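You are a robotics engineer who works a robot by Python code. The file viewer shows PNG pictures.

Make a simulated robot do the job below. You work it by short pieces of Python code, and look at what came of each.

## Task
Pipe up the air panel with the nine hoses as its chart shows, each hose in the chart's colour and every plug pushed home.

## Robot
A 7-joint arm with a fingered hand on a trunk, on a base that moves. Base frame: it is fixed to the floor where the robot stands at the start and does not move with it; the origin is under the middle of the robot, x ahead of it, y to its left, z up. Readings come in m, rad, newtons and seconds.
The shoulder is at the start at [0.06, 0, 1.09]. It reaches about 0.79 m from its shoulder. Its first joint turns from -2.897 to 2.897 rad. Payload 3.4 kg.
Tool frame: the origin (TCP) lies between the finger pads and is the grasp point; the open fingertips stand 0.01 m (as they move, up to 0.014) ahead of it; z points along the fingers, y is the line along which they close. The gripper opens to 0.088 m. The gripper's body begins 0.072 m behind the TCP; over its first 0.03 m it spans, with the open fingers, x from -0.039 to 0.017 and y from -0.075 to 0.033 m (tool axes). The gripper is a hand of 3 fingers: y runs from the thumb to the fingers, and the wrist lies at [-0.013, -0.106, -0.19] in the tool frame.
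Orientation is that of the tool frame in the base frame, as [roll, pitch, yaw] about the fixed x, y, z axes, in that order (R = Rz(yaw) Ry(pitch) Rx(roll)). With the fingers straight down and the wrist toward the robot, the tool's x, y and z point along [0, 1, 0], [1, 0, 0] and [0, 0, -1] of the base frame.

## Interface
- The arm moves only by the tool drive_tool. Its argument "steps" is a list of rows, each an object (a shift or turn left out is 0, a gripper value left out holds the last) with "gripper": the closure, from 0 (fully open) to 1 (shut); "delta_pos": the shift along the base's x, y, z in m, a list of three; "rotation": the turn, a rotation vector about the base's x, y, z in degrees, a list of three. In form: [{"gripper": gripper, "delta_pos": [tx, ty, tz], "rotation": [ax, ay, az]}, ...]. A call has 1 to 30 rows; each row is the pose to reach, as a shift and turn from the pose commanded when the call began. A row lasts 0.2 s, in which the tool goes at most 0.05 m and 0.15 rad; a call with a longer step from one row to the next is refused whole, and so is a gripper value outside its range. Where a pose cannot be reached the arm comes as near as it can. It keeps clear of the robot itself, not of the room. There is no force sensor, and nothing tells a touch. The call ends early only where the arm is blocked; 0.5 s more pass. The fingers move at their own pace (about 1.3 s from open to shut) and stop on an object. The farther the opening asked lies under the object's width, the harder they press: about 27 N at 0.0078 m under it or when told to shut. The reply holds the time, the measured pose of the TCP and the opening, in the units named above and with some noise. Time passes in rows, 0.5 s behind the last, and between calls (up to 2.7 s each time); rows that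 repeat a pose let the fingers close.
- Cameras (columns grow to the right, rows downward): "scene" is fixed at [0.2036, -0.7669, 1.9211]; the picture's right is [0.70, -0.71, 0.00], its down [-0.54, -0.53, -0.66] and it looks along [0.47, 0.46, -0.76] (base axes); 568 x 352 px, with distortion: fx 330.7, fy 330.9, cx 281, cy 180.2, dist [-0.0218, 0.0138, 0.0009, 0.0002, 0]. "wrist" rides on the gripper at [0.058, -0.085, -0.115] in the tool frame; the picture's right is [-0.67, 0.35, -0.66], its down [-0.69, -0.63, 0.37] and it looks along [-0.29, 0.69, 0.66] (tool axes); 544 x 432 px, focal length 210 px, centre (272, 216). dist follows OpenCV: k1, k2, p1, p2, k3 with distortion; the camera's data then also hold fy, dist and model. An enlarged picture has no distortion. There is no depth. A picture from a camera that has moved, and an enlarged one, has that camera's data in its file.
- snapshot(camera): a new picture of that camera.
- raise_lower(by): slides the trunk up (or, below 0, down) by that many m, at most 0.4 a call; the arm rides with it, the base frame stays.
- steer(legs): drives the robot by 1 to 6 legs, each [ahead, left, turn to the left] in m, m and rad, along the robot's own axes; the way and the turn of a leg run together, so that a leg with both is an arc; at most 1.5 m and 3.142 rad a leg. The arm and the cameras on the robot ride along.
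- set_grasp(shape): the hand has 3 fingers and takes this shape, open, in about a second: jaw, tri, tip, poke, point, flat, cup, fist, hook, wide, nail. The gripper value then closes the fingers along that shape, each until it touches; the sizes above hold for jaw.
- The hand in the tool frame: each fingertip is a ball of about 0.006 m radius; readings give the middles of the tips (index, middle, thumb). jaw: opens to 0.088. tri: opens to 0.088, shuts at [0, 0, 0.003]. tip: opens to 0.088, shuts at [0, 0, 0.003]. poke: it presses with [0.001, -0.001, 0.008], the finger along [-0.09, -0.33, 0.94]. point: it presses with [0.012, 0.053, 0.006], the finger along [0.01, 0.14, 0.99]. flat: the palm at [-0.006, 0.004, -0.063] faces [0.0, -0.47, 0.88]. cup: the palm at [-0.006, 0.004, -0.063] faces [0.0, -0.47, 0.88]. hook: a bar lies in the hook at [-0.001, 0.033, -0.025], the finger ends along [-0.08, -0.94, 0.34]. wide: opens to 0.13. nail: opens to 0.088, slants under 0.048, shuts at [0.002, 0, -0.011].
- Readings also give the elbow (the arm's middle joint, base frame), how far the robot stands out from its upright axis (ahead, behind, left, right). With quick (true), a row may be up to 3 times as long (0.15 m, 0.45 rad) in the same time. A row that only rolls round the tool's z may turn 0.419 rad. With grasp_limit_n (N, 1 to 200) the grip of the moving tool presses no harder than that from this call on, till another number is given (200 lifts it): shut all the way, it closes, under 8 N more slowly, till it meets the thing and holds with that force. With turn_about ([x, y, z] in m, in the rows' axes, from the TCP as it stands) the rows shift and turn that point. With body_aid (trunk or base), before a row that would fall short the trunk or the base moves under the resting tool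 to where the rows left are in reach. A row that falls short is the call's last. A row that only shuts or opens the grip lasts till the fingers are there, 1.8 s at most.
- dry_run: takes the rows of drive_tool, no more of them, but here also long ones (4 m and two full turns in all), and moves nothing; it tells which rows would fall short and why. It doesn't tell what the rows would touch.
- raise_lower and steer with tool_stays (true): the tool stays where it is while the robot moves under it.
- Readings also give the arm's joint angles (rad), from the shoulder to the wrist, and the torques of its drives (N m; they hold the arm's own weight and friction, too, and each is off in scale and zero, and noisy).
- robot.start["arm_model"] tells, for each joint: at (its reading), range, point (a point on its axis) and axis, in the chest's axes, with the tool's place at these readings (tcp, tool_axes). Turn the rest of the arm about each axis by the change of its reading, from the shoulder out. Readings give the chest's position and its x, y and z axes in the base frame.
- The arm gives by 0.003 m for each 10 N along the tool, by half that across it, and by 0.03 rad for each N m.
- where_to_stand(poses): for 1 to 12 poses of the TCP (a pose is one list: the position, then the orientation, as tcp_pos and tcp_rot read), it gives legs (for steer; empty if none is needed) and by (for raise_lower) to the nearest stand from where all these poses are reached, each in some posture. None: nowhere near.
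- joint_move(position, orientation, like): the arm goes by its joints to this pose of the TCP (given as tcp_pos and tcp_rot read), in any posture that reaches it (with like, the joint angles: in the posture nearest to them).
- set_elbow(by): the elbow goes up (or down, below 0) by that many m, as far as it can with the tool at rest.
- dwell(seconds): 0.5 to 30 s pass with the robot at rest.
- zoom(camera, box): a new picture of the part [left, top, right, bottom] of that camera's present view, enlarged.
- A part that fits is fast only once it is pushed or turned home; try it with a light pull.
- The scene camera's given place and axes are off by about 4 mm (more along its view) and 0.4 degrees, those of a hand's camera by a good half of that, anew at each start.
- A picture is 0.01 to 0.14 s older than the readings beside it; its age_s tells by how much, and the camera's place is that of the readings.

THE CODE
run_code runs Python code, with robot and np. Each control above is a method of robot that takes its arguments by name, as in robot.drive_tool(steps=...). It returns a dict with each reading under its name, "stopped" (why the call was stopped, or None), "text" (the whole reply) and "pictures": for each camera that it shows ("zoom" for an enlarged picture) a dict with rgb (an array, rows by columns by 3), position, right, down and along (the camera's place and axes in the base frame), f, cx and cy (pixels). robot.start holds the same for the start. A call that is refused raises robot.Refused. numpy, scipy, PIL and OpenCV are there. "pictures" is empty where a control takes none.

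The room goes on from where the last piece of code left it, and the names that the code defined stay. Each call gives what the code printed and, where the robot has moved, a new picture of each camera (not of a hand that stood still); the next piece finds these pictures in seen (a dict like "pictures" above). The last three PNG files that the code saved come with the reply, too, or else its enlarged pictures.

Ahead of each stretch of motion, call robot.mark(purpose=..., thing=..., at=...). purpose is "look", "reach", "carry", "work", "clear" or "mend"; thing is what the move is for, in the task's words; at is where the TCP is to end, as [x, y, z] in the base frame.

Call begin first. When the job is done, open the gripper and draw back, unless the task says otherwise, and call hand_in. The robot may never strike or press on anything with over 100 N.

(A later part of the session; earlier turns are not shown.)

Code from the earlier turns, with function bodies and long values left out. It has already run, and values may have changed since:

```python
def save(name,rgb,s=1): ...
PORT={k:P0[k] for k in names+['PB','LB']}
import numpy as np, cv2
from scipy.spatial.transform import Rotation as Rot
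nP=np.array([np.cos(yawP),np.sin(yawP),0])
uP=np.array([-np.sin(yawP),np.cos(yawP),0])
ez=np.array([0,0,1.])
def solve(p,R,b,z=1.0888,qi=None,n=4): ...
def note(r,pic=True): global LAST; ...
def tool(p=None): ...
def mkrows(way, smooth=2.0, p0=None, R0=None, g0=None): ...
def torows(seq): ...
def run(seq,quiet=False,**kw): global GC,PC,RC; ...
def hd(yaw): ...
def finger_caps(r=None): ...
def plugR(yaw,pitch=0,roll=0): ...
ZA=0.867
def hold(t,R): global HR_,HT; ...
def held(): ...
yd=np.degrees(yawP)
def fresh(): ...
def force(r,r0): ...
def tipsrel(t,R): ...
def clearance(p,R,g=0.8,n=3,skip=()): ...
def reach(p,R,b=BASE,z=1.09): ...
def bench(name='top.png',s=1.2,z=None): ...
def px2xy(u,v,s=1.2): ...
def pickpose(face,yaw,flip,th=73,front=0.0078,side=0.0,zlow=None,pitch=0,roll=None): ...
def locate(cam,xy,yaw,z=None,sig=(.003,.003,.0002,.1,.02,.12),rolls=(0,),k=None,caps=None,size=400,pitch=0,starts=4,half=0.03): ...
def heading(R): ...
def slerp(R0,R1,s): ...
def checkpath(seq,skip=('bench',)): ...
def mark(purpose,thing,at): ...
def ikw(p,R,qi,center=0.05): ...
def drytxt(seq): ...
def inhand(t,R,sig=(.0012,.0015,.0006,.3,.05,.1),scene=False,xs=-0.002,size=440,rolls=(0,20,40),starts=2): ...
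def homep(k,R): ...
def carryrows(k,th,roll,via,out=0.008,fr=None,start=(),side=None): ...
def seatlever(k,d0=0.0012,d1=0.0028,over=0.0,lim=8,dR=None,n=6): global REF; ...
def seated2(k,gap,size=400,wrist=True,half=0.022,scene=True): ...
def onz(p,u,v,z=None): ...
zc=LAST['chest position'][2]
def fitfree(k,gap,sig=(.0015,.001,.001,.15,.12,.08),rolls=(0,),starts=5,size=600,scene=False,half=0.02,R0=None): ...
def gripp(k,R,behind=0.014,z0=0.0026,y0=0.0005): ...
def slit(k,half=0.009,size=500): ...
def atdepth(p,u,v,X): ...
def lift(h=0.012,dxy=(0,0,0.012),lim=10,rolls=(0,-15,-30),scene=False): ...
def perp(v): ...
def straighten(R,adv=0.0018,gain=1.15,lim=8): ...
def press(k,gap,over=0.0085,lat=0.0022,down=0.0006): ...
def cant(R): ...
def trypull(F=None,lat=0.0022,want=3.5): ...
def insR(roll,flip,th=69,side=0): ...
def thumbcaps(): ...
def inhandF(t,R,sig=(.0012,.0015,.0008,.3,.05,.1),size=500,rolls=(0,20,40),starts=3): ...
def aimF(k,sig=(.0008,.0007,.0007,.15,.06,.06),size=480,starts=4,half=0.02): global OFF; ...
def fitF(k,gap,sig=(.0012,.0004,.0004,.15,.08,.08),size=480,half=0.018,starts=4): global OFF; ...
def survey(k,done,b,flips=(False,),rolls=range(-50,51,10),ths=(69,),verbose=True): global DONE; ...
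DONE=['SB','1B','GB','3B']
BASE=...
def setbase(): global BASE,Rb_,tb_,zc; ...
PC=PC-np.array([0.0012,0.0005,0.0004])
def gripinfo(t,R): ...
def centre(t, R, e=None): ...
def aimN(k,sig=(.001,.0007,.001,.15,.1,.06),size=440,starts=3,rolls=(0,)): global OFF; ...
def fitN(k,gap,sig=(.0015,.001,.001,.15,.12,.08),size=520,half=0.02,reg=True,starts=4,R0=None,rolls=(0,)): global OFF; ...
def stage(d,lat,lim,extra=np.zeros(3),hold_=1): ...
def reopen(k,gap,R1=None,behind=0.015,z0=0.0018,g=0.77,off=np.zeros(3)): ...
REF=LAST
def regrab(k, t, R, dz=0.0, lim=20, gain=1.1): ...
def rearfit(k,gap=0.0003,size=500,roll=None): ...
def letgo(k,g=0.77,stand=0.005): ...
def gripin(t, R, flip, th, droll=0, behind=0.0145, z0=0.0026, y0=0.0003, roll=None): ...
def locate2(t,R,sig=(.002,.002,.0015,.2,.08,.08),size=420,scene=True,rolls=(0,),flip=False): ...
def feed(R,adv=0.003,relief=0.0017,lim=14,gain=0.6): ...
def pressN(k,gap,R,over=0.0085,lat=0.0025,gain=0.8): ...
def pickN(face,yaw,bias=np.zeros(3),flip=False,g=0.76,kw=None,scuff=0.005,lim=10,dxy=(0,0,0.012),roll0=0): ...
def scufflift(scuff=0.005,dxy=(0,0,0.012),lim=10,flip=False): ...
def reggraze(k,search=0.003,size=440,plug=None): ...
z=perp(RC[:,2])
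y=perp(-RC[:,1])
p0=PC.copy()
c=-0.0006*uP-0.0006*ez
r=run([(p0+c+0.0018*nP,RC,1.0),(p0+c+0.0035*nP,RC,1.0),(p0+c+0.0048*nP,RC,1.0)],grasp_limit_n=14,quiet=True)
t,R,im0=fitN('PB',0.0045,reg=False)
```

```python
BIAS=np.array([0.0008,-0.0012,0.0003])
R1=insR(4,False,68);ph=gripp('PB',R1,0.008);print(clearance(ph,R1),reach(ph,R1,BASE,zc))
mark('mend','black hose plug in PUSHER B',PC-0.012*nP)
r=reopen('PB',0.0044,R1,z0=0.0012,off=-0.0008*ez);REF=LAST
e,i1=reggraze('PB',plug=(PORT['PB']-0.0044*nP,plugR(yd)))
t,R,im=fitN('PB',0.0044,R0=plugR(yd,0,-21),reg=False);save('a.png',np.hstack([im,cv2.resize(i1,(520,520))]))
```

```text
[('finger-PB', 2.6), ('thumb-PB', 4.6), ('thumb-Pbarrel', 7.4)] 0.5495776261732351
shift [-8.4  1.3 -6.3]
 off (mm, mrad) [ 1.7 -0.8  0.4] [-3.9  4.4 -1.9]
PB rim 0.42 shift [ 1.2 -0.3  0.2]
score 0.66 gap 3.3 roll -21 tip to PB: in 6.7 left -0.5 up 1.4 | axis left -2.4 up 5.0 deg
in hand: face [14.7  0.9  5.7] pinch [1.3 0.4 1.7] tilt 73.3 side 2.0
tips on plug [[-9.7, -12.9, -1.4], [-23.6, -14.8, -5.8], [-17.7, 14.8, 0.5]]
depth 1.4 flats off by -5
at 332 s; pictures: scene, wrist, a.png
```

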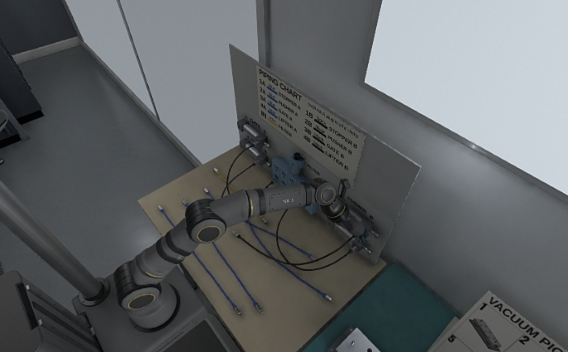

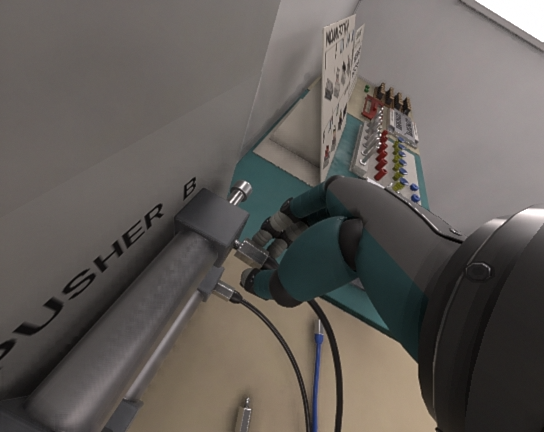

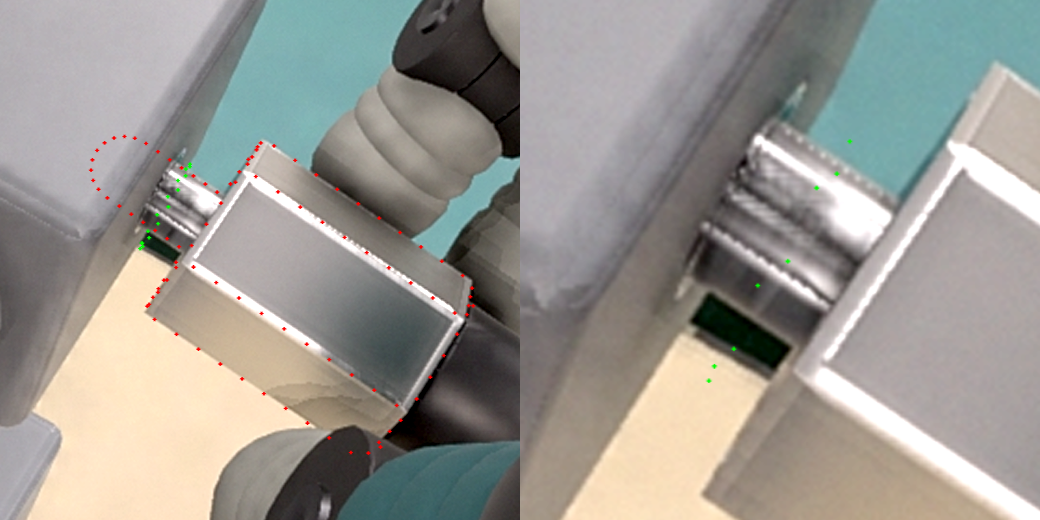

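```python
p0=PC.copy();c=0.0024*ez-0.0006*uP
r=run([(p0,RC,1.0),(p0+0.6*c,RC,1.0),(p0+c,RC,1.0)],grasp_limit_n=12,quiet=True);print(force(r,REF))
t,R,im0=fitN('PB',0.0043,R0=plugR(yd,0,-21),reg=False)
mark('work','black hose plug into PUSHER B',PC+0.005*nP)
if cant(R)<6:
    r=pressN('PB',0.0043,R,over=0.009)
    save('a.png',np.hstack([im0,rearfit('PB',size=520),slit('PB',size=520)]))
else: save('a.png',im0)
```

```text
off (mm, mrad) [ 2.1 -1.9 -1.3] [-4.5  5.2 -2.8]
[ 1.5 -0.3  0.7]
score 0.70 gap 2.5 roll -22 tip to PB: in 7.5 left -1.2 up -0.1 | axis left -1.3 up 1.2 deg
in hand: face [14.3  0.3  7.3] pinch [1.2 0.  2.4] tilt 69.6 side 1.0
tips on plug [[-10.1, -10.9, -0.1], [-23.4, -9.9, -5.2], [-15.5, 11.0, -0.0]]
depth 1.9 flats off by -4
 off (mm, mrad) [-5.3 -3.7  0.8] [ -3.6  11.6 -10.4]
force [14.9  2.5  1.7] [[0.0041, 0.0106, 0.0027], [-0.0109, 0.0099, 0.0036], [-0.0023, -0.0103, 0.0008]]
standoff 0.7 score 0.68 gap -0.5 roll -22 tip to PB: in 10.5 left -1.1 up 0.3 | axis left 1.0 up -2.1 deg
tips on plug [[-8.4, -10.2, 1.1], [-21.8, -8.7, -5.7], [-14.5, 10.9, 1.7]]
cam standoff 0.7
at 336 s; pictures: scene, wrist, a.png
```

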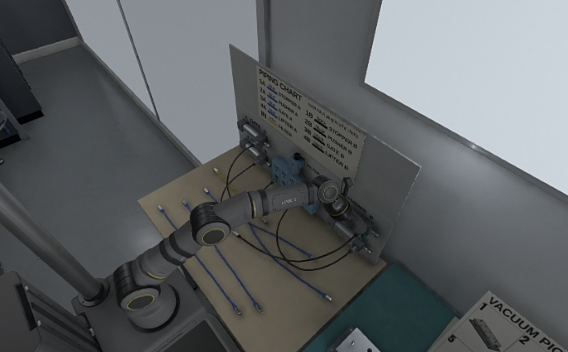

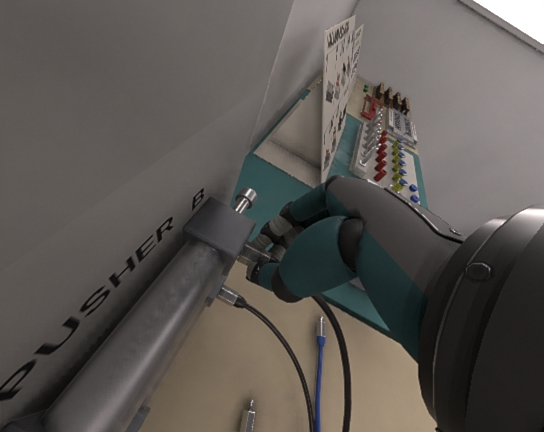

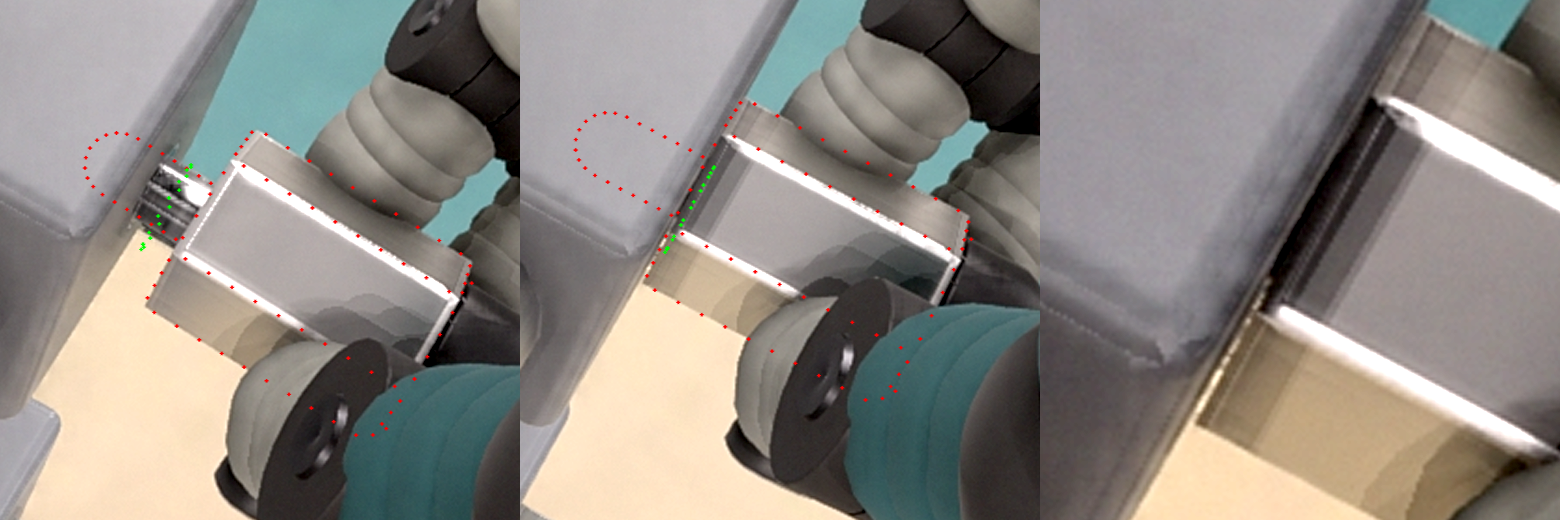

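```python
r=stage(0.002,0.001,200,hold_=0)
r=trypull(lat=0.0035,want=7.5)
r=letgo('PB');OFF=np.zeros(3);i1=slit('PB',0.012,500);save('a.png',i1);DONE.append('PB');bench()
```

```text
off (mm, mrad) [-7.  -4.   0.2] [ -2.4  11.6 -11.8]
force [20.4  1.6  4. ] [[0.0041, 0.0106, 0.0027], [-0.0098, 0.0101, 0.0022], [-0.0023, -0.0103, 0.0008]]
 off (mm, mrad) [ 3.5 -1.   0.1] [-2.5  2.3 -2.2]
pull [-2.4  0.3  1.5]
 off (mm, mrad) [ 1.5 -0.7  0.8] [-2.7  3.5 -0.9]
cam standoff 8.3
at 339 s; pictures: scene, wrist, a.png, top.png
```

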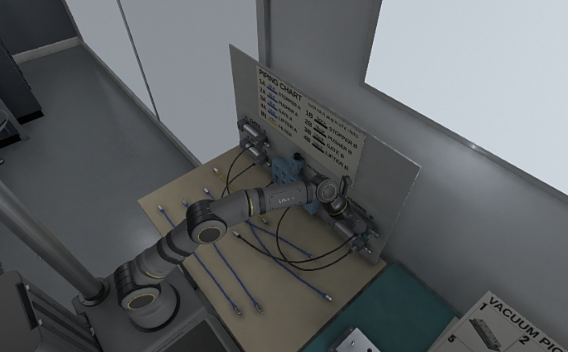

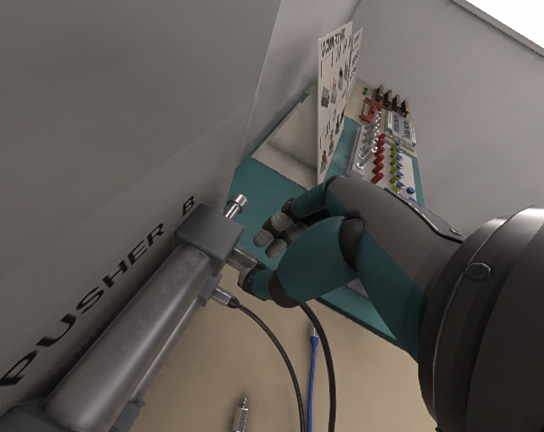

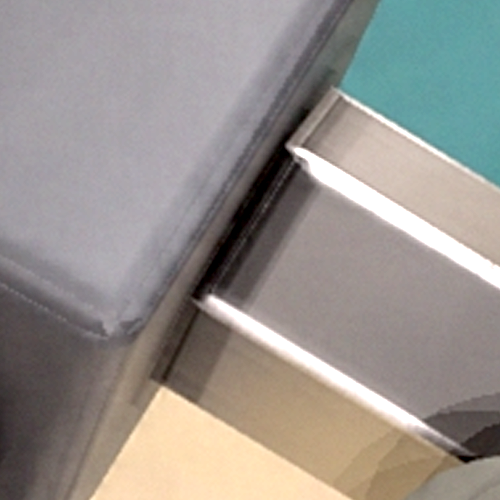

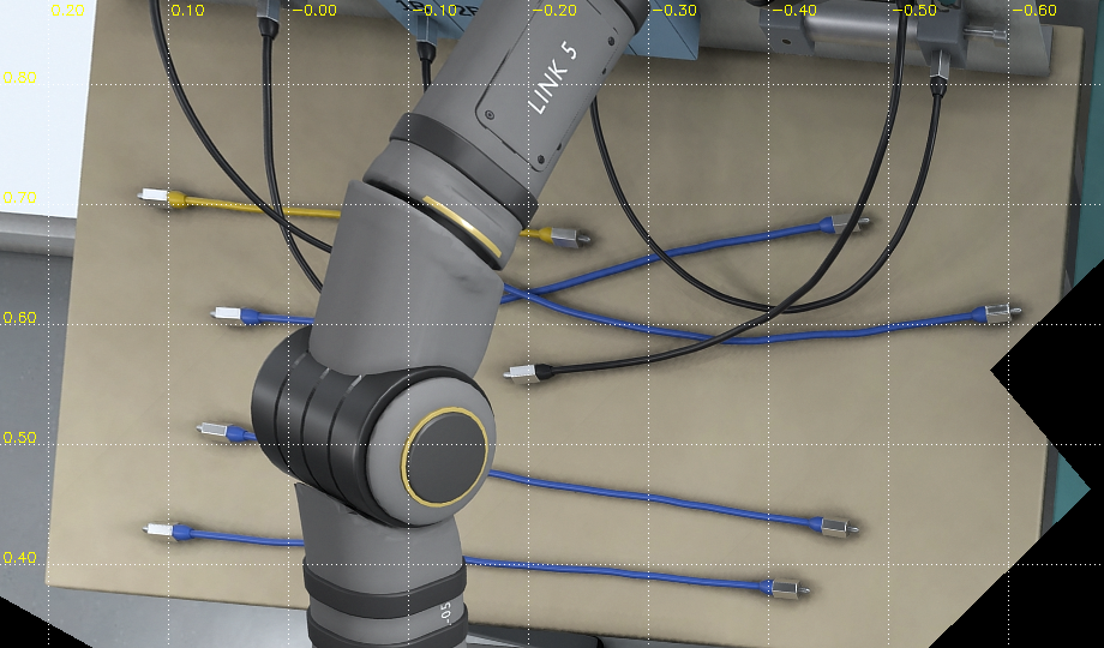

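```python
t,R,im0=locate('scene',px2xy(526,373),95,rolls=(0,15,30,45),starts=3);face=t.copy();yaw=heading(R);save('a.png',im0)
print([j['range'] for j in robot.start['arm_model']['joints']] if 'joints' in robot.start['arm_model'] else robot.start['arm_model'].keys())
for roll in (2,-9):
  for dz in (0,-0.08,-0.12,-0.16):
    p,Rr=pickpose(face,yaw,False,th=89,roll=roll,front=0.008,zlow=-0.003);q,e=solve(p,Rr,BASE,zc+dz);print(roll,dz,'reach %.3f'%reach(p,Rr,BASE,zc+dz),q.round(2),round(e,4))
for flip in (False,True):
  for th in (69,73):
    for roll in (-8,-4,0,4,8,12,44,50,56) if not flip else (-50,-40,-30,-20,-10,0,10):
        Rr=insR(roll,flip,th);p=PORT['2B']-nP*0.012-Rr@np.array([0,0,0.003]);c=[x for x in clearance(p,Rr,0.85,6) if x[0] not in('finger-valve','thumb-valve')][:3]
        print('F' if flip else 'N',th,roll,c,'%.3f'%reach(p+0.006*nP,Rr,BASE,zc))
```

```text
scene face [ 0.5579 -0.1888  0.8676] ypr [96.8  0.4  2.6] score 0.65
dict_keys(['at', 'range', 'point', 'axis', 'slides', 'tcp', 'tool_axes'])
2 0 reach 0.260 [-0.39  0.27 -0.23  2.46 -0.39 -0.21  0.41] 0.0
2 -0.08 reach 0.263 [ 0.15 -0.03  0.32  2.45  0.37  0.13 -0.38] 0.0
2 -0.12 reach 0.274 [-0.11 -0.15  0.06  2.4   0.16  0.28 -0.17] 0.0
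2 -0.16 reach 0.290 [-0.1  -0.23  0.06  2.34  0.12  0.43 -0.13] 0.0
-9 0 reach 0.228 [-0.72  0.33 -0.55  2.56 -0.26 -0.56  0.35] 0.022
-9 -0.08 reach 0.225 [ 1.29 -0.55  1.4   2.56  2.06  0.53 -1.78] 0.0317
-9 -0.12 reach 0.233 [-0.39 -0.23 -0.22  2.56 -0.54  0.    0.49] 0.0054
-9 -0.16 reach 0.249 [-0.38 -0.34 -0.2   2.5  -0.14  0.17  0.1 ] 0.0
N 69 -8 [('cam-Grod', -4.9), ('finger-plug3B', 6.9), ('thumb-plug1B', 7.4)] 0.561
N 69 -4 [('cam-Grod', 0.3), ('finger-plug3B', 4.9), ('thumb-plug1B', 8.4)] 0.556
N 69 0 [('finger-plug3B', 2.3), ('cam-Grod', 3.6), ('finger-hose3B', 7.4)] 0.552
N 69 4 [('finger-plug3B', -0.3), ('finger-hose3B', 4.7), ('cam-Grod', 10.0)] 0.548
N 69 8 [('finger-plug3B', -3.0), ('finger-hose3B', 2.0), ('thumb-plug1B', 12.2)] 0.543
N 69 12 [('finger-plug3B', -5.8), ('finger-hose3B', -0.8), ('thumb-plug1B', 13.7)] 0.539
N 69 44 [('cam-filter', -14.9), ('finger-plug3B', -9.7), ('cam-knob', -8.1)] 0.515
N 69 50 [('cam-filter', -14.9), ('finger-hose3B', -9.6), ('cam-knob', -7.9)] 0.513
N 69 56 [('finger-hose3B', -9.8), ('cam-filter', -7.2), ('finger-plug3B', -6.6)] 0.511
N 73 -8 [('cam-Grod', -8.6), ('wrist-hoseGB', 6.1), ('finger-plug3B', 7.1)] 0.573
N 73 -4 [('cam-Grod', -5.8), ('finger-plug3B', 6.2), ('thumb-plug1B', 8.5)] 0.568
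N 73 0 [('cam-Grod', -4.1), ('finger-plug3B', 3.6), ('finger-hose3B', 8.7)] 0.564
N 73 4 [('finger-plug3B', 1.0), ('finger-hose3B', 6.0), ('cam-Grod', 6.7)] 0.559
N 73 8 [('finger-plug3B', -1.7), ('finger-hose3B', 3.3), ('cam-plate', 10.2)] 0.555
N 73 12 [('finger-plug3B', -4.5), ('finger-hose3B', 0.5), ('cam-plate', 10.2)] 0.551
N 73 44 [('cam-filter', -17.8), ('finger-plug3B', -9.8), ('cam-knob', -6.8)] 0.527
N 73 50 [('cam-filter', -21.8), ('cam-knob', -10.8), ('finger-hose3B', -8.1)] 0.525
N 73 56 [('cam-filter', -15.8), ('finger-hose3B', -8.2), ('cam-knob', -7.9)] 0.523
F 69 -50 [('finger-hose1B', -8.3), ('finger-plug1B', -6.1), ('palm-valve', 2.6)] 0.565
F 69 -40 [('finger-plug1B', -14.0), ('finger-hose1B', -6.1), ('palm-valve', 2.5)] 0.555
F 69 -30 [('finger-plug1B', -13.9), ('finger-hose1B', -6.1), ('palm-valve', 2.5)] 0.547
F 69 -20 [('finger-plug1B', -10.0), ('finger-hose1B', -4.0), ('palm-valve', 2.5)] 0.541
F 69 -10 [('finger-plug1B', -2.8), ('palm-valve', 2.5), ('finger-hose1B', 2.6)] 0.537
F 69 0 [('palm-valve', 2.5), ('finger-plug1B', 4.0), ('finger-hose1B', 9.3)] 0.535
F 69 10 [('palm-valve', 2.5), ('thumb-plug3B', 6.9), ('finger-plug1B', 7.8)] 0.535
F 73 -50 [('finger-plug1B', -8.3), ('finger-hose1B', -7.1), ('palm-valve', -3.1)] 0.578
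F 73 -40 [('finger-plug1B', -13.9), ('finger-hose1B', -4.6), ('palm-valve', -3.1)] 0.568
F 73 -30 [('finger-plug1B', -15.4), ('finger-hose1B', -4.6), ('palm-valve', -3.1)] 0.561
F 73 -20 [('finger-plug1B', -9.0), ('palm-valve', -3.1), ('finger-hose1B', -2.3)] 0.554
F 73 -10 [('palm-valve', -3.1), ('finger-plug1B', -1.8), ('flange-filter', 1.3)] 0.550
F 73 0 [('palm-valve', -3.1), ('flange-filter', 4.6), ('finger-plug1B', 5.0)] 0.548
F 73 10 [('palm-valve', -3.1), ('thumb-plug3B', 6.9), ('finger-plug1B', 8.0)] 0.548
at 339 s; pictures: a.png
```

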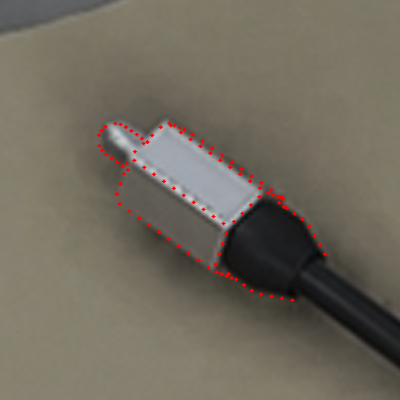

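```python
print(robot.start['arm_model']['range'])
KN=dict(th=89,roll=2.5,front=0.0068,side=-0.0005,zlow=-0.003)
pg,Rg=pickpose(face,yaw,False,**KN)
way=[dict(p=PC+np.array([-0.03,0.01,0.02]),v=0.025),dict(p=np.array([0.66,-0.40,1.07]),R=slerp(RC,Rg,0.35)),dict(p=np.array([0.585,-0.24,0.99]),R=slerp(RC,Rg,0.85)),dict(p=pg+np.array([0.005,0.0,0.06]),R=Rg),dict(p=pg+0.035*ez,v=0.02)]
seq=mkrows(way);ok=checkpath(seq);s2=mkrows(way+[dict(p=pg)])
print(robot.dry_run(steps=torows(s2))['text'][:900])
q=np.array(LAST['joint angles'])
for p,R_,g in s2[::3]+[s2[-1]]:
    q,e=ikw(p,R_,q);print(p.round(3),q.round(2),round(e,4))
```

```text
[[-2.86234, 2.86234], [-1.46608, 2.05949], [-2.56563, 2.56563], [0.03491, 2.56563], [-2.86234, 2.86234], [-2.00713, 2.00713], [-3.00197, 3.00197]]
19 rows; least clearance (0, ('finger-plugPB', 12.5)) every row is in reach
every row is in reach
fingertips at the last pose, as now bent (base frame): [[0.576, -0.196, 0.865], [0.578, -0.21, 0.865], [0.545, -0.205, 0.867]]
[ 0.754 -0.557  1.068] [ 0.14  0.78 -0.36  0.95 -0.23  0.94  1.47] 0.0
[ 0.709 -0.506  1.081] [-0.09  0.47 -0.52  1.43 -0.24  0.73  1.34] 0.0
[ 0.668 -0.417  1.071] [-0.31  0.16 -0.54  1.85 -0.43  0.55  1.22] 0.0
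[ 0.634 -0.344  1.042] [-0.36 -0.01 -0.45  2.11 -0.52  0.41  1.02] 0.0
[ 0.602 -0.276  1.008] [-0.41 -0.09 -0.38  2.29 -0.43  0.29  0.68] 0.0
[ 0.573 -0.215  0.95 ] [-0.58 -0.01 -0.44  2.41  0.06  0.12 -0.02] 0.0
[ 0.561 -0.2    0.878] [ 0.09  0.23  0.26  2.45  0.11 -0.14 -0.16] 0.0
[ 0.561 -0.2    0.868] [ 0.08  0.27  0.25  2.45  0.11 -0.18 -0.17] 0.0
at 339 s; pictures: scene, wrist
```

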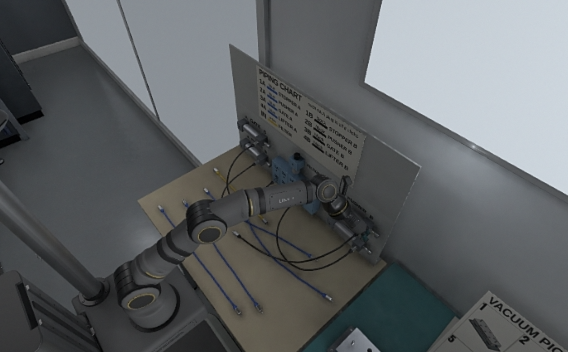

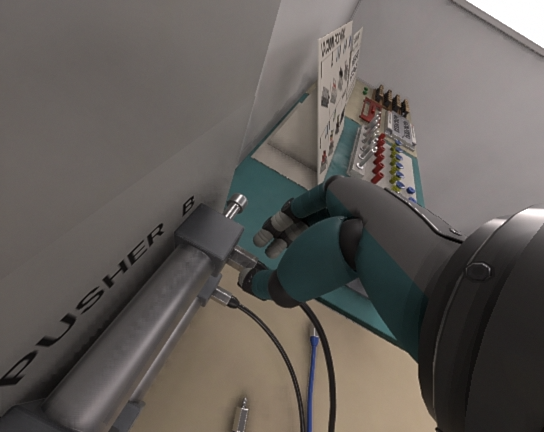

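```python
Ri=insR(2,False,69);ph=gripp('2B',Ri,0.01)
w2=[dict(p=pg+0.025*ez),dict(p=np.array([0.585,-0.195,0.96]),R=slerp(Rg,Ri,0.25)),dict(p=np.array([0.68,-0.19,0.985]),R=slerp(Rg,Ri,0.85)),dict(p=ph-0.04*nP+0.01*ez,R=Ri),dict(p=ph)]
tx=drytxt(mkrows(way+[dict(p=pg)]+w2));print(tx)
if 'every row' in tx:
    mark('reach','black hose, plug for 2B',pg);r=run(seq)
    t,R,im=locate('wrist',face-0.01*hd(yaw),yaw,rolls=(0,),caps=finger_caps(),starts=3);print('diff',((t-face)*1e3).round(1));tp,Rt=tool();print(tp-PC)
    save('a.png',im)
```

```text
every row is in reach
t 343.9 stopped None tcp [0.5625, -0.2029, 0.9025] open 0.02 tips [[0.0042, 0.0165, 0.0026], [-0.0094, 0.0155, 0.0028], [0.0001, -0.0175, 0.0023]] 
 q [0.367, 0.159, 0.541, 2.45, 0.588, -0.061, -0.653] tau [0.52, -5.24, 0.66, -3.35, -0.04, -0.4, 0.05] elbow [0.276, -0.2647, 1.3414] trunk [-0.563, 0.027]
 off (mm, mrad) [-0.3 -2.3 -0.5] [-2.4 -3.7 -2. ]
wrist face [ 0.5566 -0.1904  0.8676] ypr [96.2 -0.2  2.1] score 0.51
diff [-1.2 -1.6  0. ]
[-0.0003 -0.0023 -0.0005]
at 344 s; pictures: scene, wrist, a.png
```

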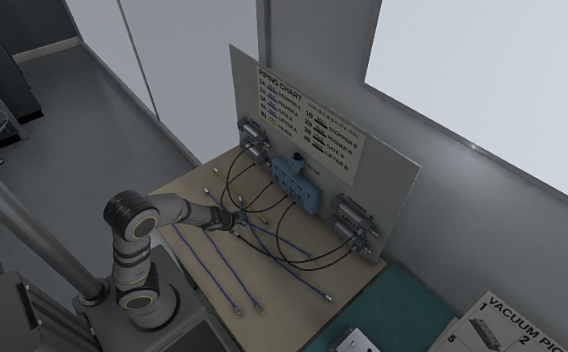

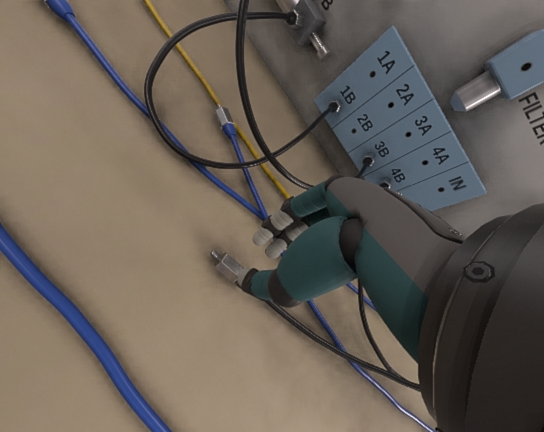

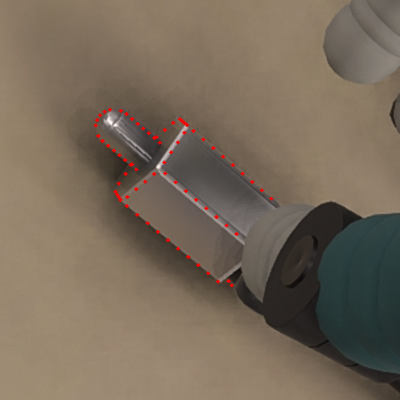

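```python
face=t.copy();face[2]=ZA;yaw=heading(R);bias=tp-PC;bias[2]=0
t,R,im0=pickN(face,yaw,bias=bias)
mark('carry','black hose, plug for 2B',PORT['2B']-0.03*nP)
def lift2(dxy=(0,0,0.012),lim=10,flip=False):
    p1=PC+0.011*ez;seq=mkrows([dict(p=p1,v=0.004),dict(p=p1+np.array(dxy),v=0.01)],1.1)
    r=run(seq,grasp_limit_n=lim,quiet=True);print('open',r['opening'],r['fingertips'])
    t,R=held();t,R,im=(inhandF if flip else inhand)(t,R,rolls=(0,-12,-24,12),size=440);t,s=centre(t,R,np.zeros(3));hold(t,R);tipsrel(t,R);gripinfo(t,R)
    return t,R,im[:,:440]
t,R,im=lift2(dxy=(0.003,0,0.012));save('a.png',np.hstack([im0,im]))
```

```text
off (mm, mrad) [ 1.  -3.1  0.2] [-2.7 -5.2 -0.8]
open 0.0121
score 0.49 [ 0.5588 -0.1904  0.8678] [ 96.1  -0.4 -13.3]
in hand: face [12.6 -0.7  1. ] pinch [-1.4 -0.7  0.9] tilt 89.5 side -0.0
tips on plug [[-6.3, -12.2, -2.2], [-22.0, -11.6, -2.7], [-12.2, 9.9, -1.3]]
depth 0.9 flats off by -15
 off (mm, mrad) [ 1.1 -1.6  0.5] [-2.4 -4.4  0.3]
open 0.0115 [[0.0056, 0.0093, 0.0031], [-0.0094, 0.011, 0.0031], [0.0004, -0.0106, 0.0026]]
score 0.51 [ 0.5618 -0.1894  0.891 ] [ 95.8   0.7 -19. ]
in hand: face [12.1 -0.8  1.1] pinch [-1.9 -0.9  0.7] tilt 88.5 side 0.4
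tips on plug [[-6.0, -9.5, -1.6], [-21.0, -11.3, -2.1], [-11.4, 10.3, -0.5]]
depth 1.7 flats off by -9
at 348 s; pictures: scene, wrist, a.png
```

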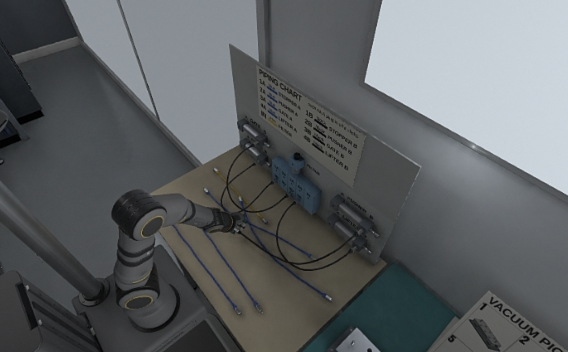

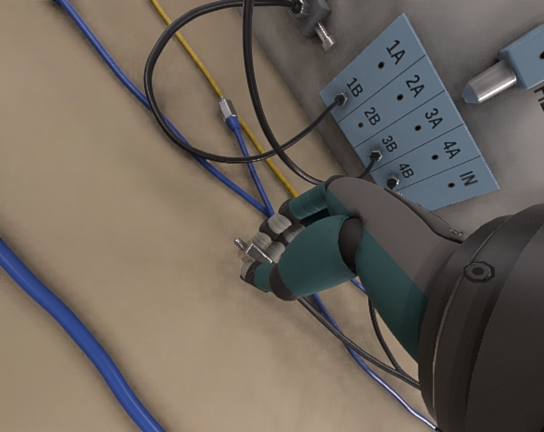

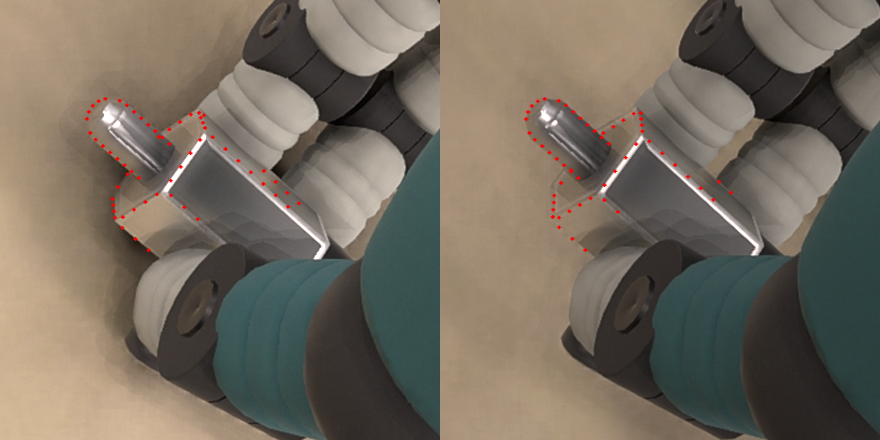

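```python
seq=carryrows('2B',69,2,[np.array([0.58,-0.20,0.965]),np.array([0.68,-0.19,0.985])],fr=[0.25,0.85])
ok=checkpath(seq)
if ok:
    r=run(seq,grasp_limit_n=18);t,R,im=aimN('2B');save('a.png',im)
```

```text
at home [('finger-plug3B', -0.9), ('finger-valve', 1.4), ('finger-hose3B', 4.1)] reach 0.549
19 rows; least clearance (18, ('finger-plug3B', 0.2)) every row is in reach
t 352.8 stopped None tcp [0.7828, -0.1966, 0.9263] open 0.0113 tips [[0.0056, 0.0093, 0.0031], [-0.0093, 0.0113, 0.0013], [0.0003, -0.0095, 0.0023]] 
 q [-0.36, 0.979, 0.061, 1.044, 2.32, -1.199, -0.71] tau [0.53, -14.47, -0.24, -4.38, -0.46, -0.02, 0.06] elbow [0.4327, -0.1862, 1.2075] trunk [-0.563, 0.027]
 off (mm, mrad) [ 1.2 -2.6  0.2] [-4.5 -2.7 -2.1]
reg [('1A', 0.9), ('2A', 0.65), ('3A', 0.86), ('2B', 0.82), ('4A', 0.84), ('IN', 0.83)] res 0.2 hand shift (in,left,up) [-0.7  1.3  0.2]
score 0.44 roll -20 slide 0.3
in hand: face [11.8 -0.2  5.9] pinch [-2.   0.5  3.5] tilt 80.2 side -3.0
tip to 2B: in -5.6 left -0.5 up -3.7 | axis left 2.9 up 11.5 deg
tips on plug [[-7.0, -9.2, 1.5], [-22.1, -10.4, 0.7], [-11.4, 9.9, 1.8]]
depth 3.8 flats off by -8
at 363 s; pictures: scene, wrist, a.png
```

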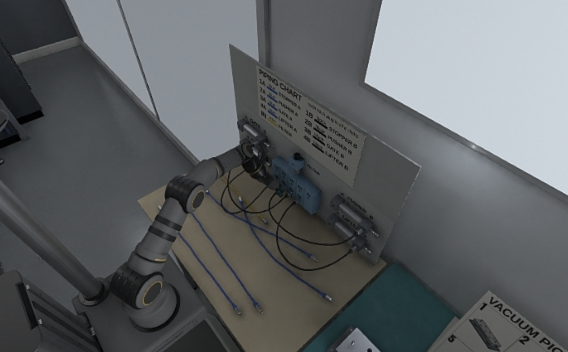

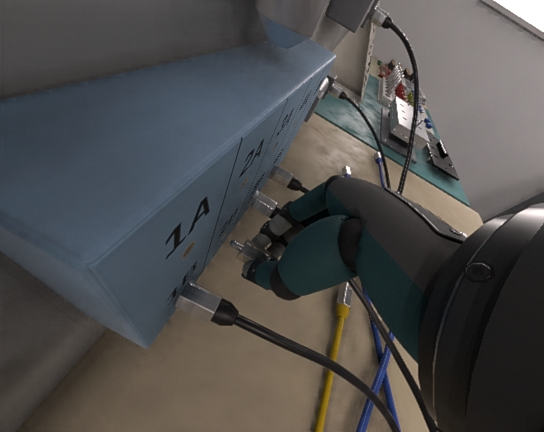

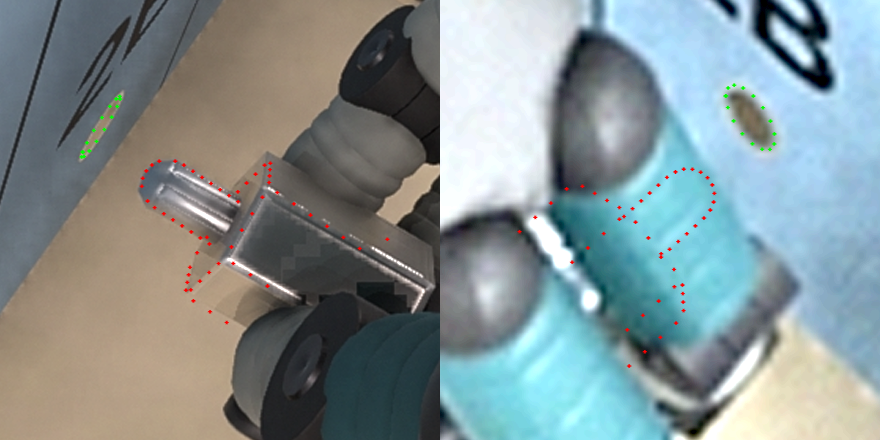

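```python
fresh()
t,R=held();R0=plugR(yd,-3,-20);hold(t-0.0005*ez,R0)
t,R,im=aimN('2B',sig=(.0015,.0015,.0015,.2,.15,.1),starts=6,size=560);save('a.png',im[:,:560]);bench()
```

```text
reg [('1A', 0.88), ('2A', 0.62), ('3A', 0.84), ('2B', 0.72), ('4A', 0.8), ('IN', 0.8)] res 0.2 hand shift (in,left,up) [-0.8  0.4  0.3]
score 0.49 roll -28 slide -1.2
in hand: face [13.2 -0.6  4.7] pinch [-0.2  0.6  0.9] tilt 73.9 side -4.9
tip to 2B: in -4.2 left 0.2 up -3.7 | axis left 5.1 up 4.9 deg
tips on plug [[-8.5, -9.2, -0.8], [-23.5, -9.8, -3.2], [-12.2, 10.0, -0.9]]
depth 0.9 flats off by -0
at 365 s; pictures: a.png, top.png
```

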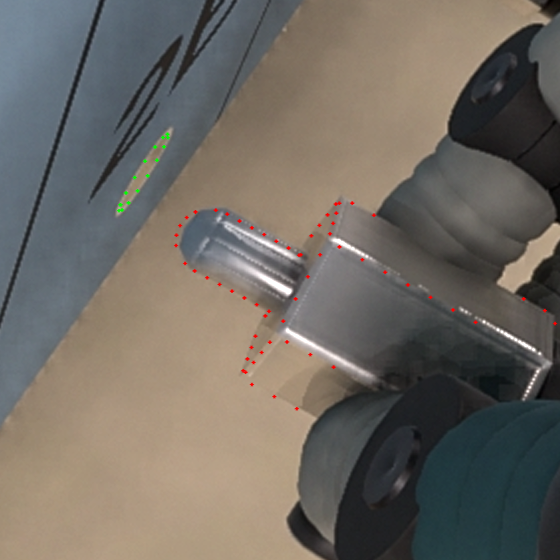

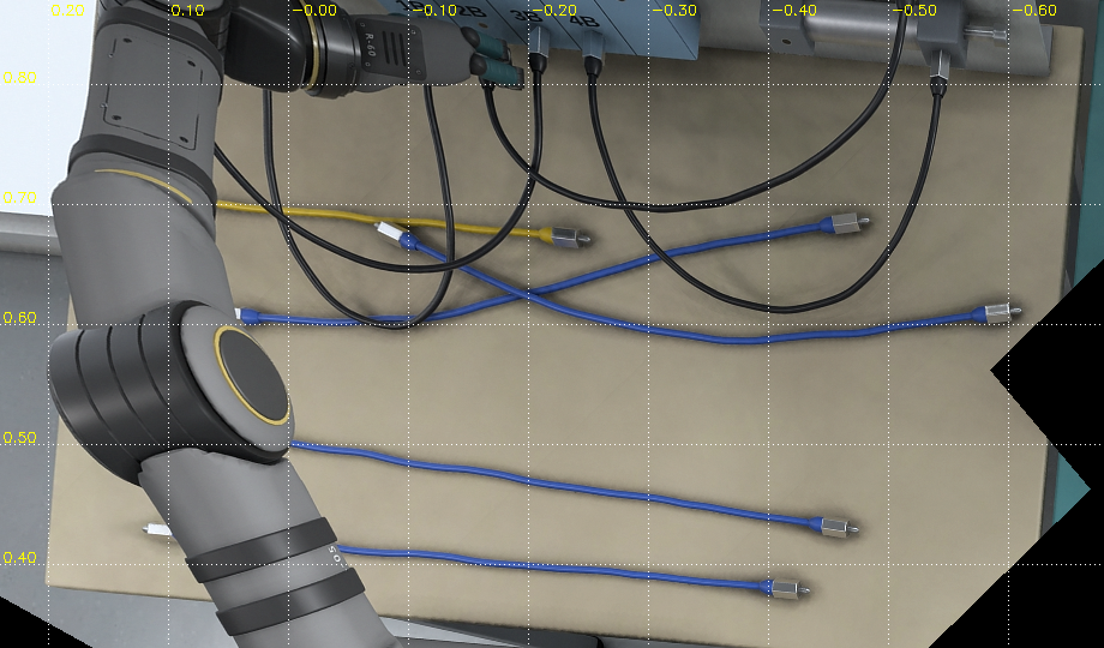

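```python
mark('work','black hose plug into 2B',homep('2B',RC))
dR=Rot.from_rotvec(ez*np.radians(-2)).as_matrix();print(clearance(homep('2B',dR@RC),dR@RC,0.85,4))
r=seatlever('2B',d0=0.0005,d1=0.0015,over=1.5,lim=16,dR=dR);print(force(r,REF))
t,R,im0=fitN('2B',0.0068,reg=False);save('a.png',im0)
```

```text
[('finger-plug3B', -0.9), ('cam-Grod', 3.8), ('finger-valve', 4.1), ('finger-hose3B', 4.1)]
t 366.7 stopped None tcp [0.7908, -0.1964, 0.9305] open 0.0101 tips [[0.0054, 0.0109, 0.0024], [-0.0104, 0.0105, 0.0019], [0.0003, -0.0095, 0.0023]] 
 q [-0.356, 1.042, 0.072, 0.911, 2.34, -1.276, -0.744] tau [-1.39, -15.18, 0.79, -6.1, -0.5, 0.65, 0.11] elbow [0.4377, -0.1827, 1.1933] trunk [-0.563, 0.027]
 off (mm, mrad) [-0.6 -1.1 -0.3] [ 1.6  7.4 -1. ]
[1.9 3.3 1.4]
score 0.55 gap 8.1 roll -26 tip to 2B: in 1.9 left -0.1 up -0.4 | axis left -0.4 up -0.5 deg
in hand: face [12.3  0.6  5.8] pinch [-0.7  0.9  0.7] tilt 68.9 side -1.3
tips on plug [[-7.9, -10.2, 0.3], [-22.8, -9.3, -4.9], [-12.3, 10.4, -0.7]]
depth 1.0 flats off by -2
at 367 s; pictures: scene, wrist, a.png
```

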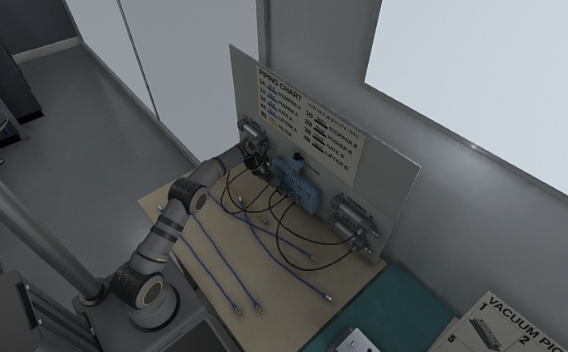

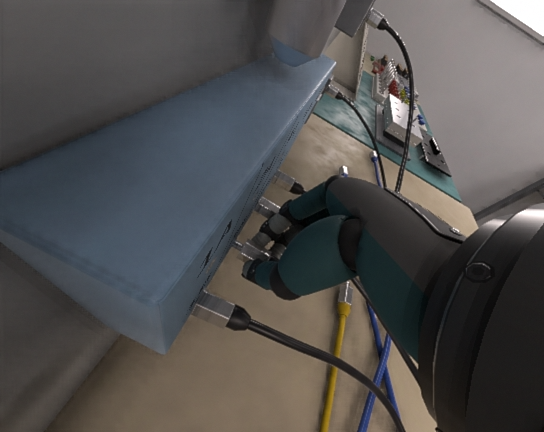

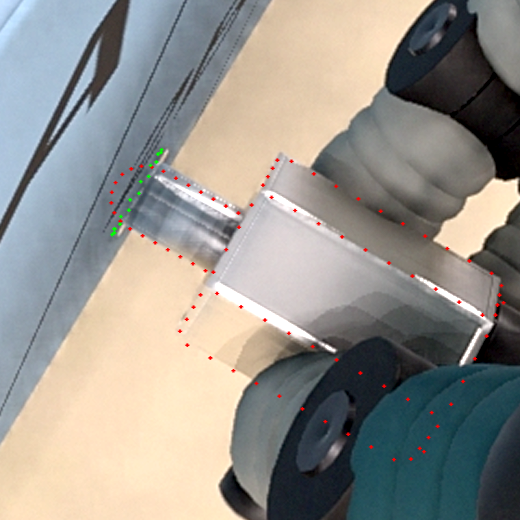

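```python
r=stage(0.0125,0.001,200,extra=-0.0005*uP,hold_=0)
save('a.png',np.hstack([rearfit('2B',0.001,size=520),slit('2B',size=520)]))
```

```text
off (mm, mrad) [-4.5 -3.1  0.5] [-3.3 10.5 -6.2]
force [14.4  5.1 -0.1] [[0.0047, 0.011, 0.0028], [-0.0133, 0.0111, 0.0028], [-0.0055, -0.0065, 0.0013]]
standoff -2.6 score 0.35 gap 0.7 roll -16 tip to 2B: in 9.3 left -0.5 up 0.0 | axis left -0.7 up -0.7 deg
tips on plug [[-7.1, -11.8, 0.1], [-23.8, -11.4, -6.4], [-16.7, 5.9, -1.7]]
cam standoff -2.6
at 369 s; pictures: scene, wrist, a.png
```

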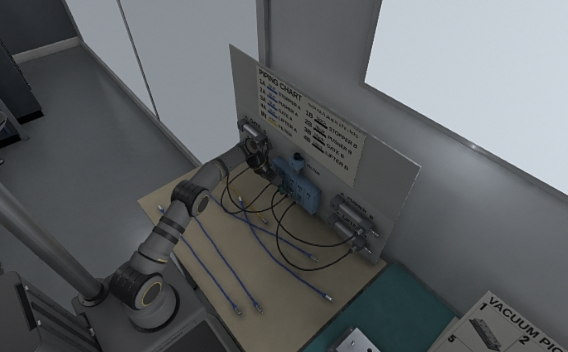

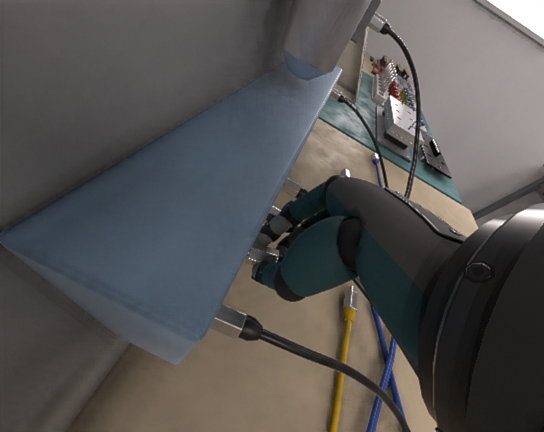

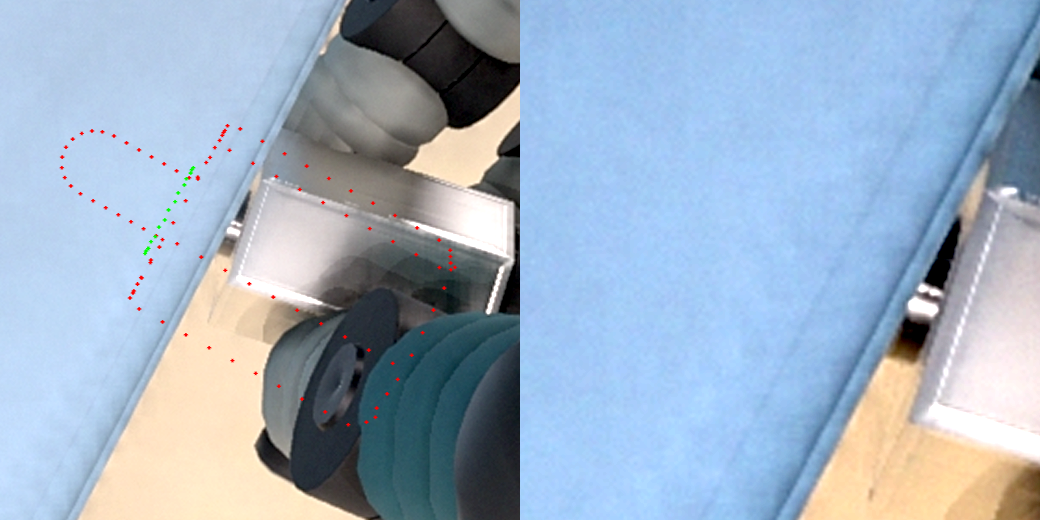

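```python
t,R,im0=fitN('2B',0.0055,reg=False,R0=plugR(yd+9,4,-26),sig=(.0015,.0012,.0012,.2,.12,.12),starts=6,size=600);save('a.png',im0)
```

```text
score 0.44 gap 5.2 roll -32 tip to 2B: in 4.6 left 0.3 up -0.0 | axis left 12.0 up -1.4 deg
in hand: face [6.7 0.6 4. ] pinch [-5.8  4.  -1.2] tilt 67.7 side -13.9
tips on plug [[-4.8, -9.5, -0.0], [-21.0, -5.3, -6.7], [-10.3, 10.0, -1.8]]
depth 1.2 flats off by 5
at 369 s; pictures: a.png
```

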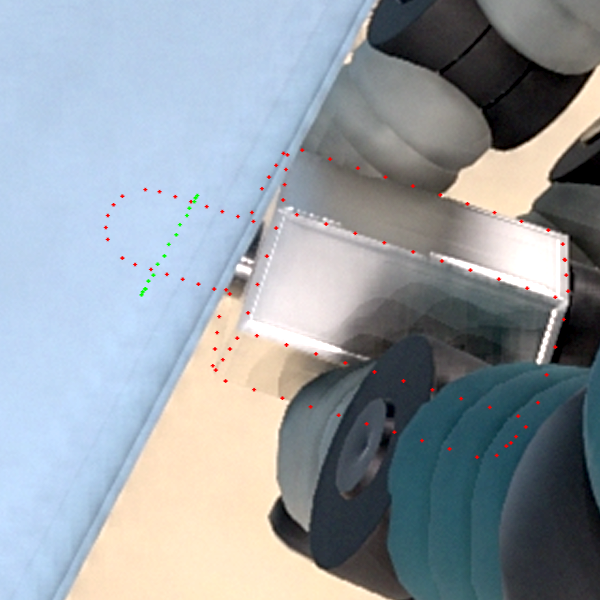

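```python
print(clearance(tool()[0]+0.003*uP+0.003*nP,RC,0.85,4))
p0=PC.copy();mark('mend','black hose plug into 2B',p0+0.004*uP)
r=run([(p0-0.002*nP+0.0015*uP,RC,1.0),(p0-0.003*nP+0.0035*uP,RC,1.0),(p0-0.0015*nP+0.004*uP,RC,1.0),(p0+0.004*uP,RC,1.0)],grasp_limit_n=20,quiet=True);print(force(r,REF),r['fingertips'])
t,R,im0=fitN('2B',0.004,reg=False,R0=plugR(yd+4,1,-30),sig=(.0015,.0012,.0012,.2,.12,.12),starts=6,size=600);save('a.png',im0)
```

```text
[('finger-plug3B', -0.1), ('finger-valve', -0.1), ('cam-Grod', 0.7), ('thumb-valve', 4.4)]
 off (mm, mrad) [-4.8 -3.7  0.3] [-1.4  7.9 -8.1]
[14.4  8.6  2. ] [[0.0047, 0.0132, 0.0041], [-0.0095, 0.0102, 0.0035], [-0.0016, -0.0071, 0.001]]
score 0.46 gap 3.6 roll -21 tip to 2B: in 6.4 left -0.6 up 1.1 | axis left -0.7 up -2.9 deg
in hand: face [9.2 2.5 3.1] pinch [-3.6  2.9 -2.4] tilt 66.5 side -1.3
tips on plug [[-4.0, -10.5, -3.0], [-17.2, -7.0, -8.0], [-10.6, 10.0, -2.0]]
depth -0.9 flats off by -7
at 370 s; pictures: scene, wrist, a.png
```

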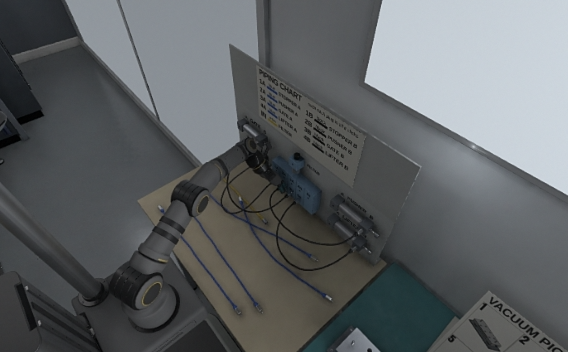

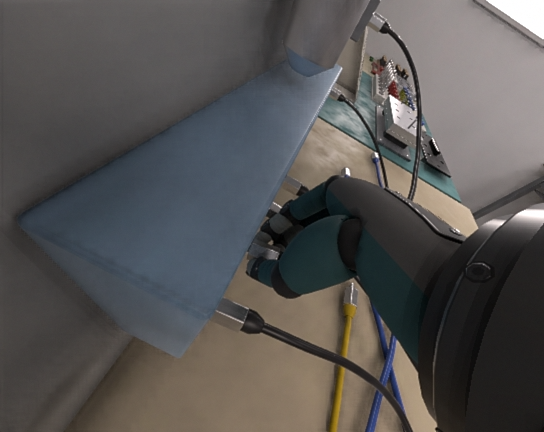

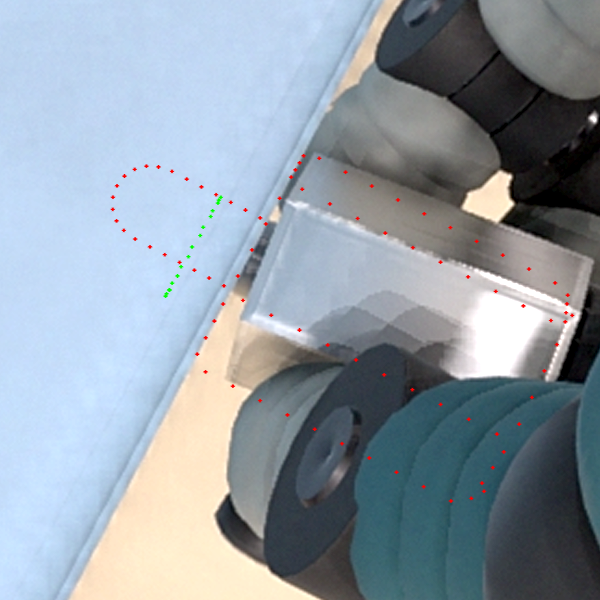

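```python
BIAS=np.array([0.0005,-0.0012,0.0003])
R1=insR(1,False,70)
r=reopen('2B',0.005,R1,behind=0.0142,z0=0.0026,g=0.79,off=-0.0008*uP+0.0005*ez);REF=LAST
t,R,im=fitN('2B',0.005,R0=plugR(yd+5,2,-26),sig=(.0015,.0008,.0008,.2,.12,.12),starts=6,size=600);save('a.png',np.hstack([im,slit('2B',0.012,600)]))
```

```text
shift [-8.5 -1.4  1.8]
 off (mm, mrad) [ 1.7 -0.7 -0.9] [-0.6  0.4 -4. ]
reg [] res 0.0 hand shift (in,left,up) [0. 0. 0.]
score 0.55 gap 4.6 roll -31 tip to 2B: in 5.3 left -0.5 up -0.7 | axis left 4.7 up -2.9 deg
in hand: face [12.8  1.6  6.7] pinch [-0.   2.8  1.3] tilt 67.0 side -4.9
tips on plug [[-10.4, -13.6, -0.9], [-23.4, -11.5, -5.3], [-13.8, 16.1, -0.7]]
depth 1.3 flats off by 2
cam standoff 4.7
at 371 s; pictures: scene, wrist, a.png
```

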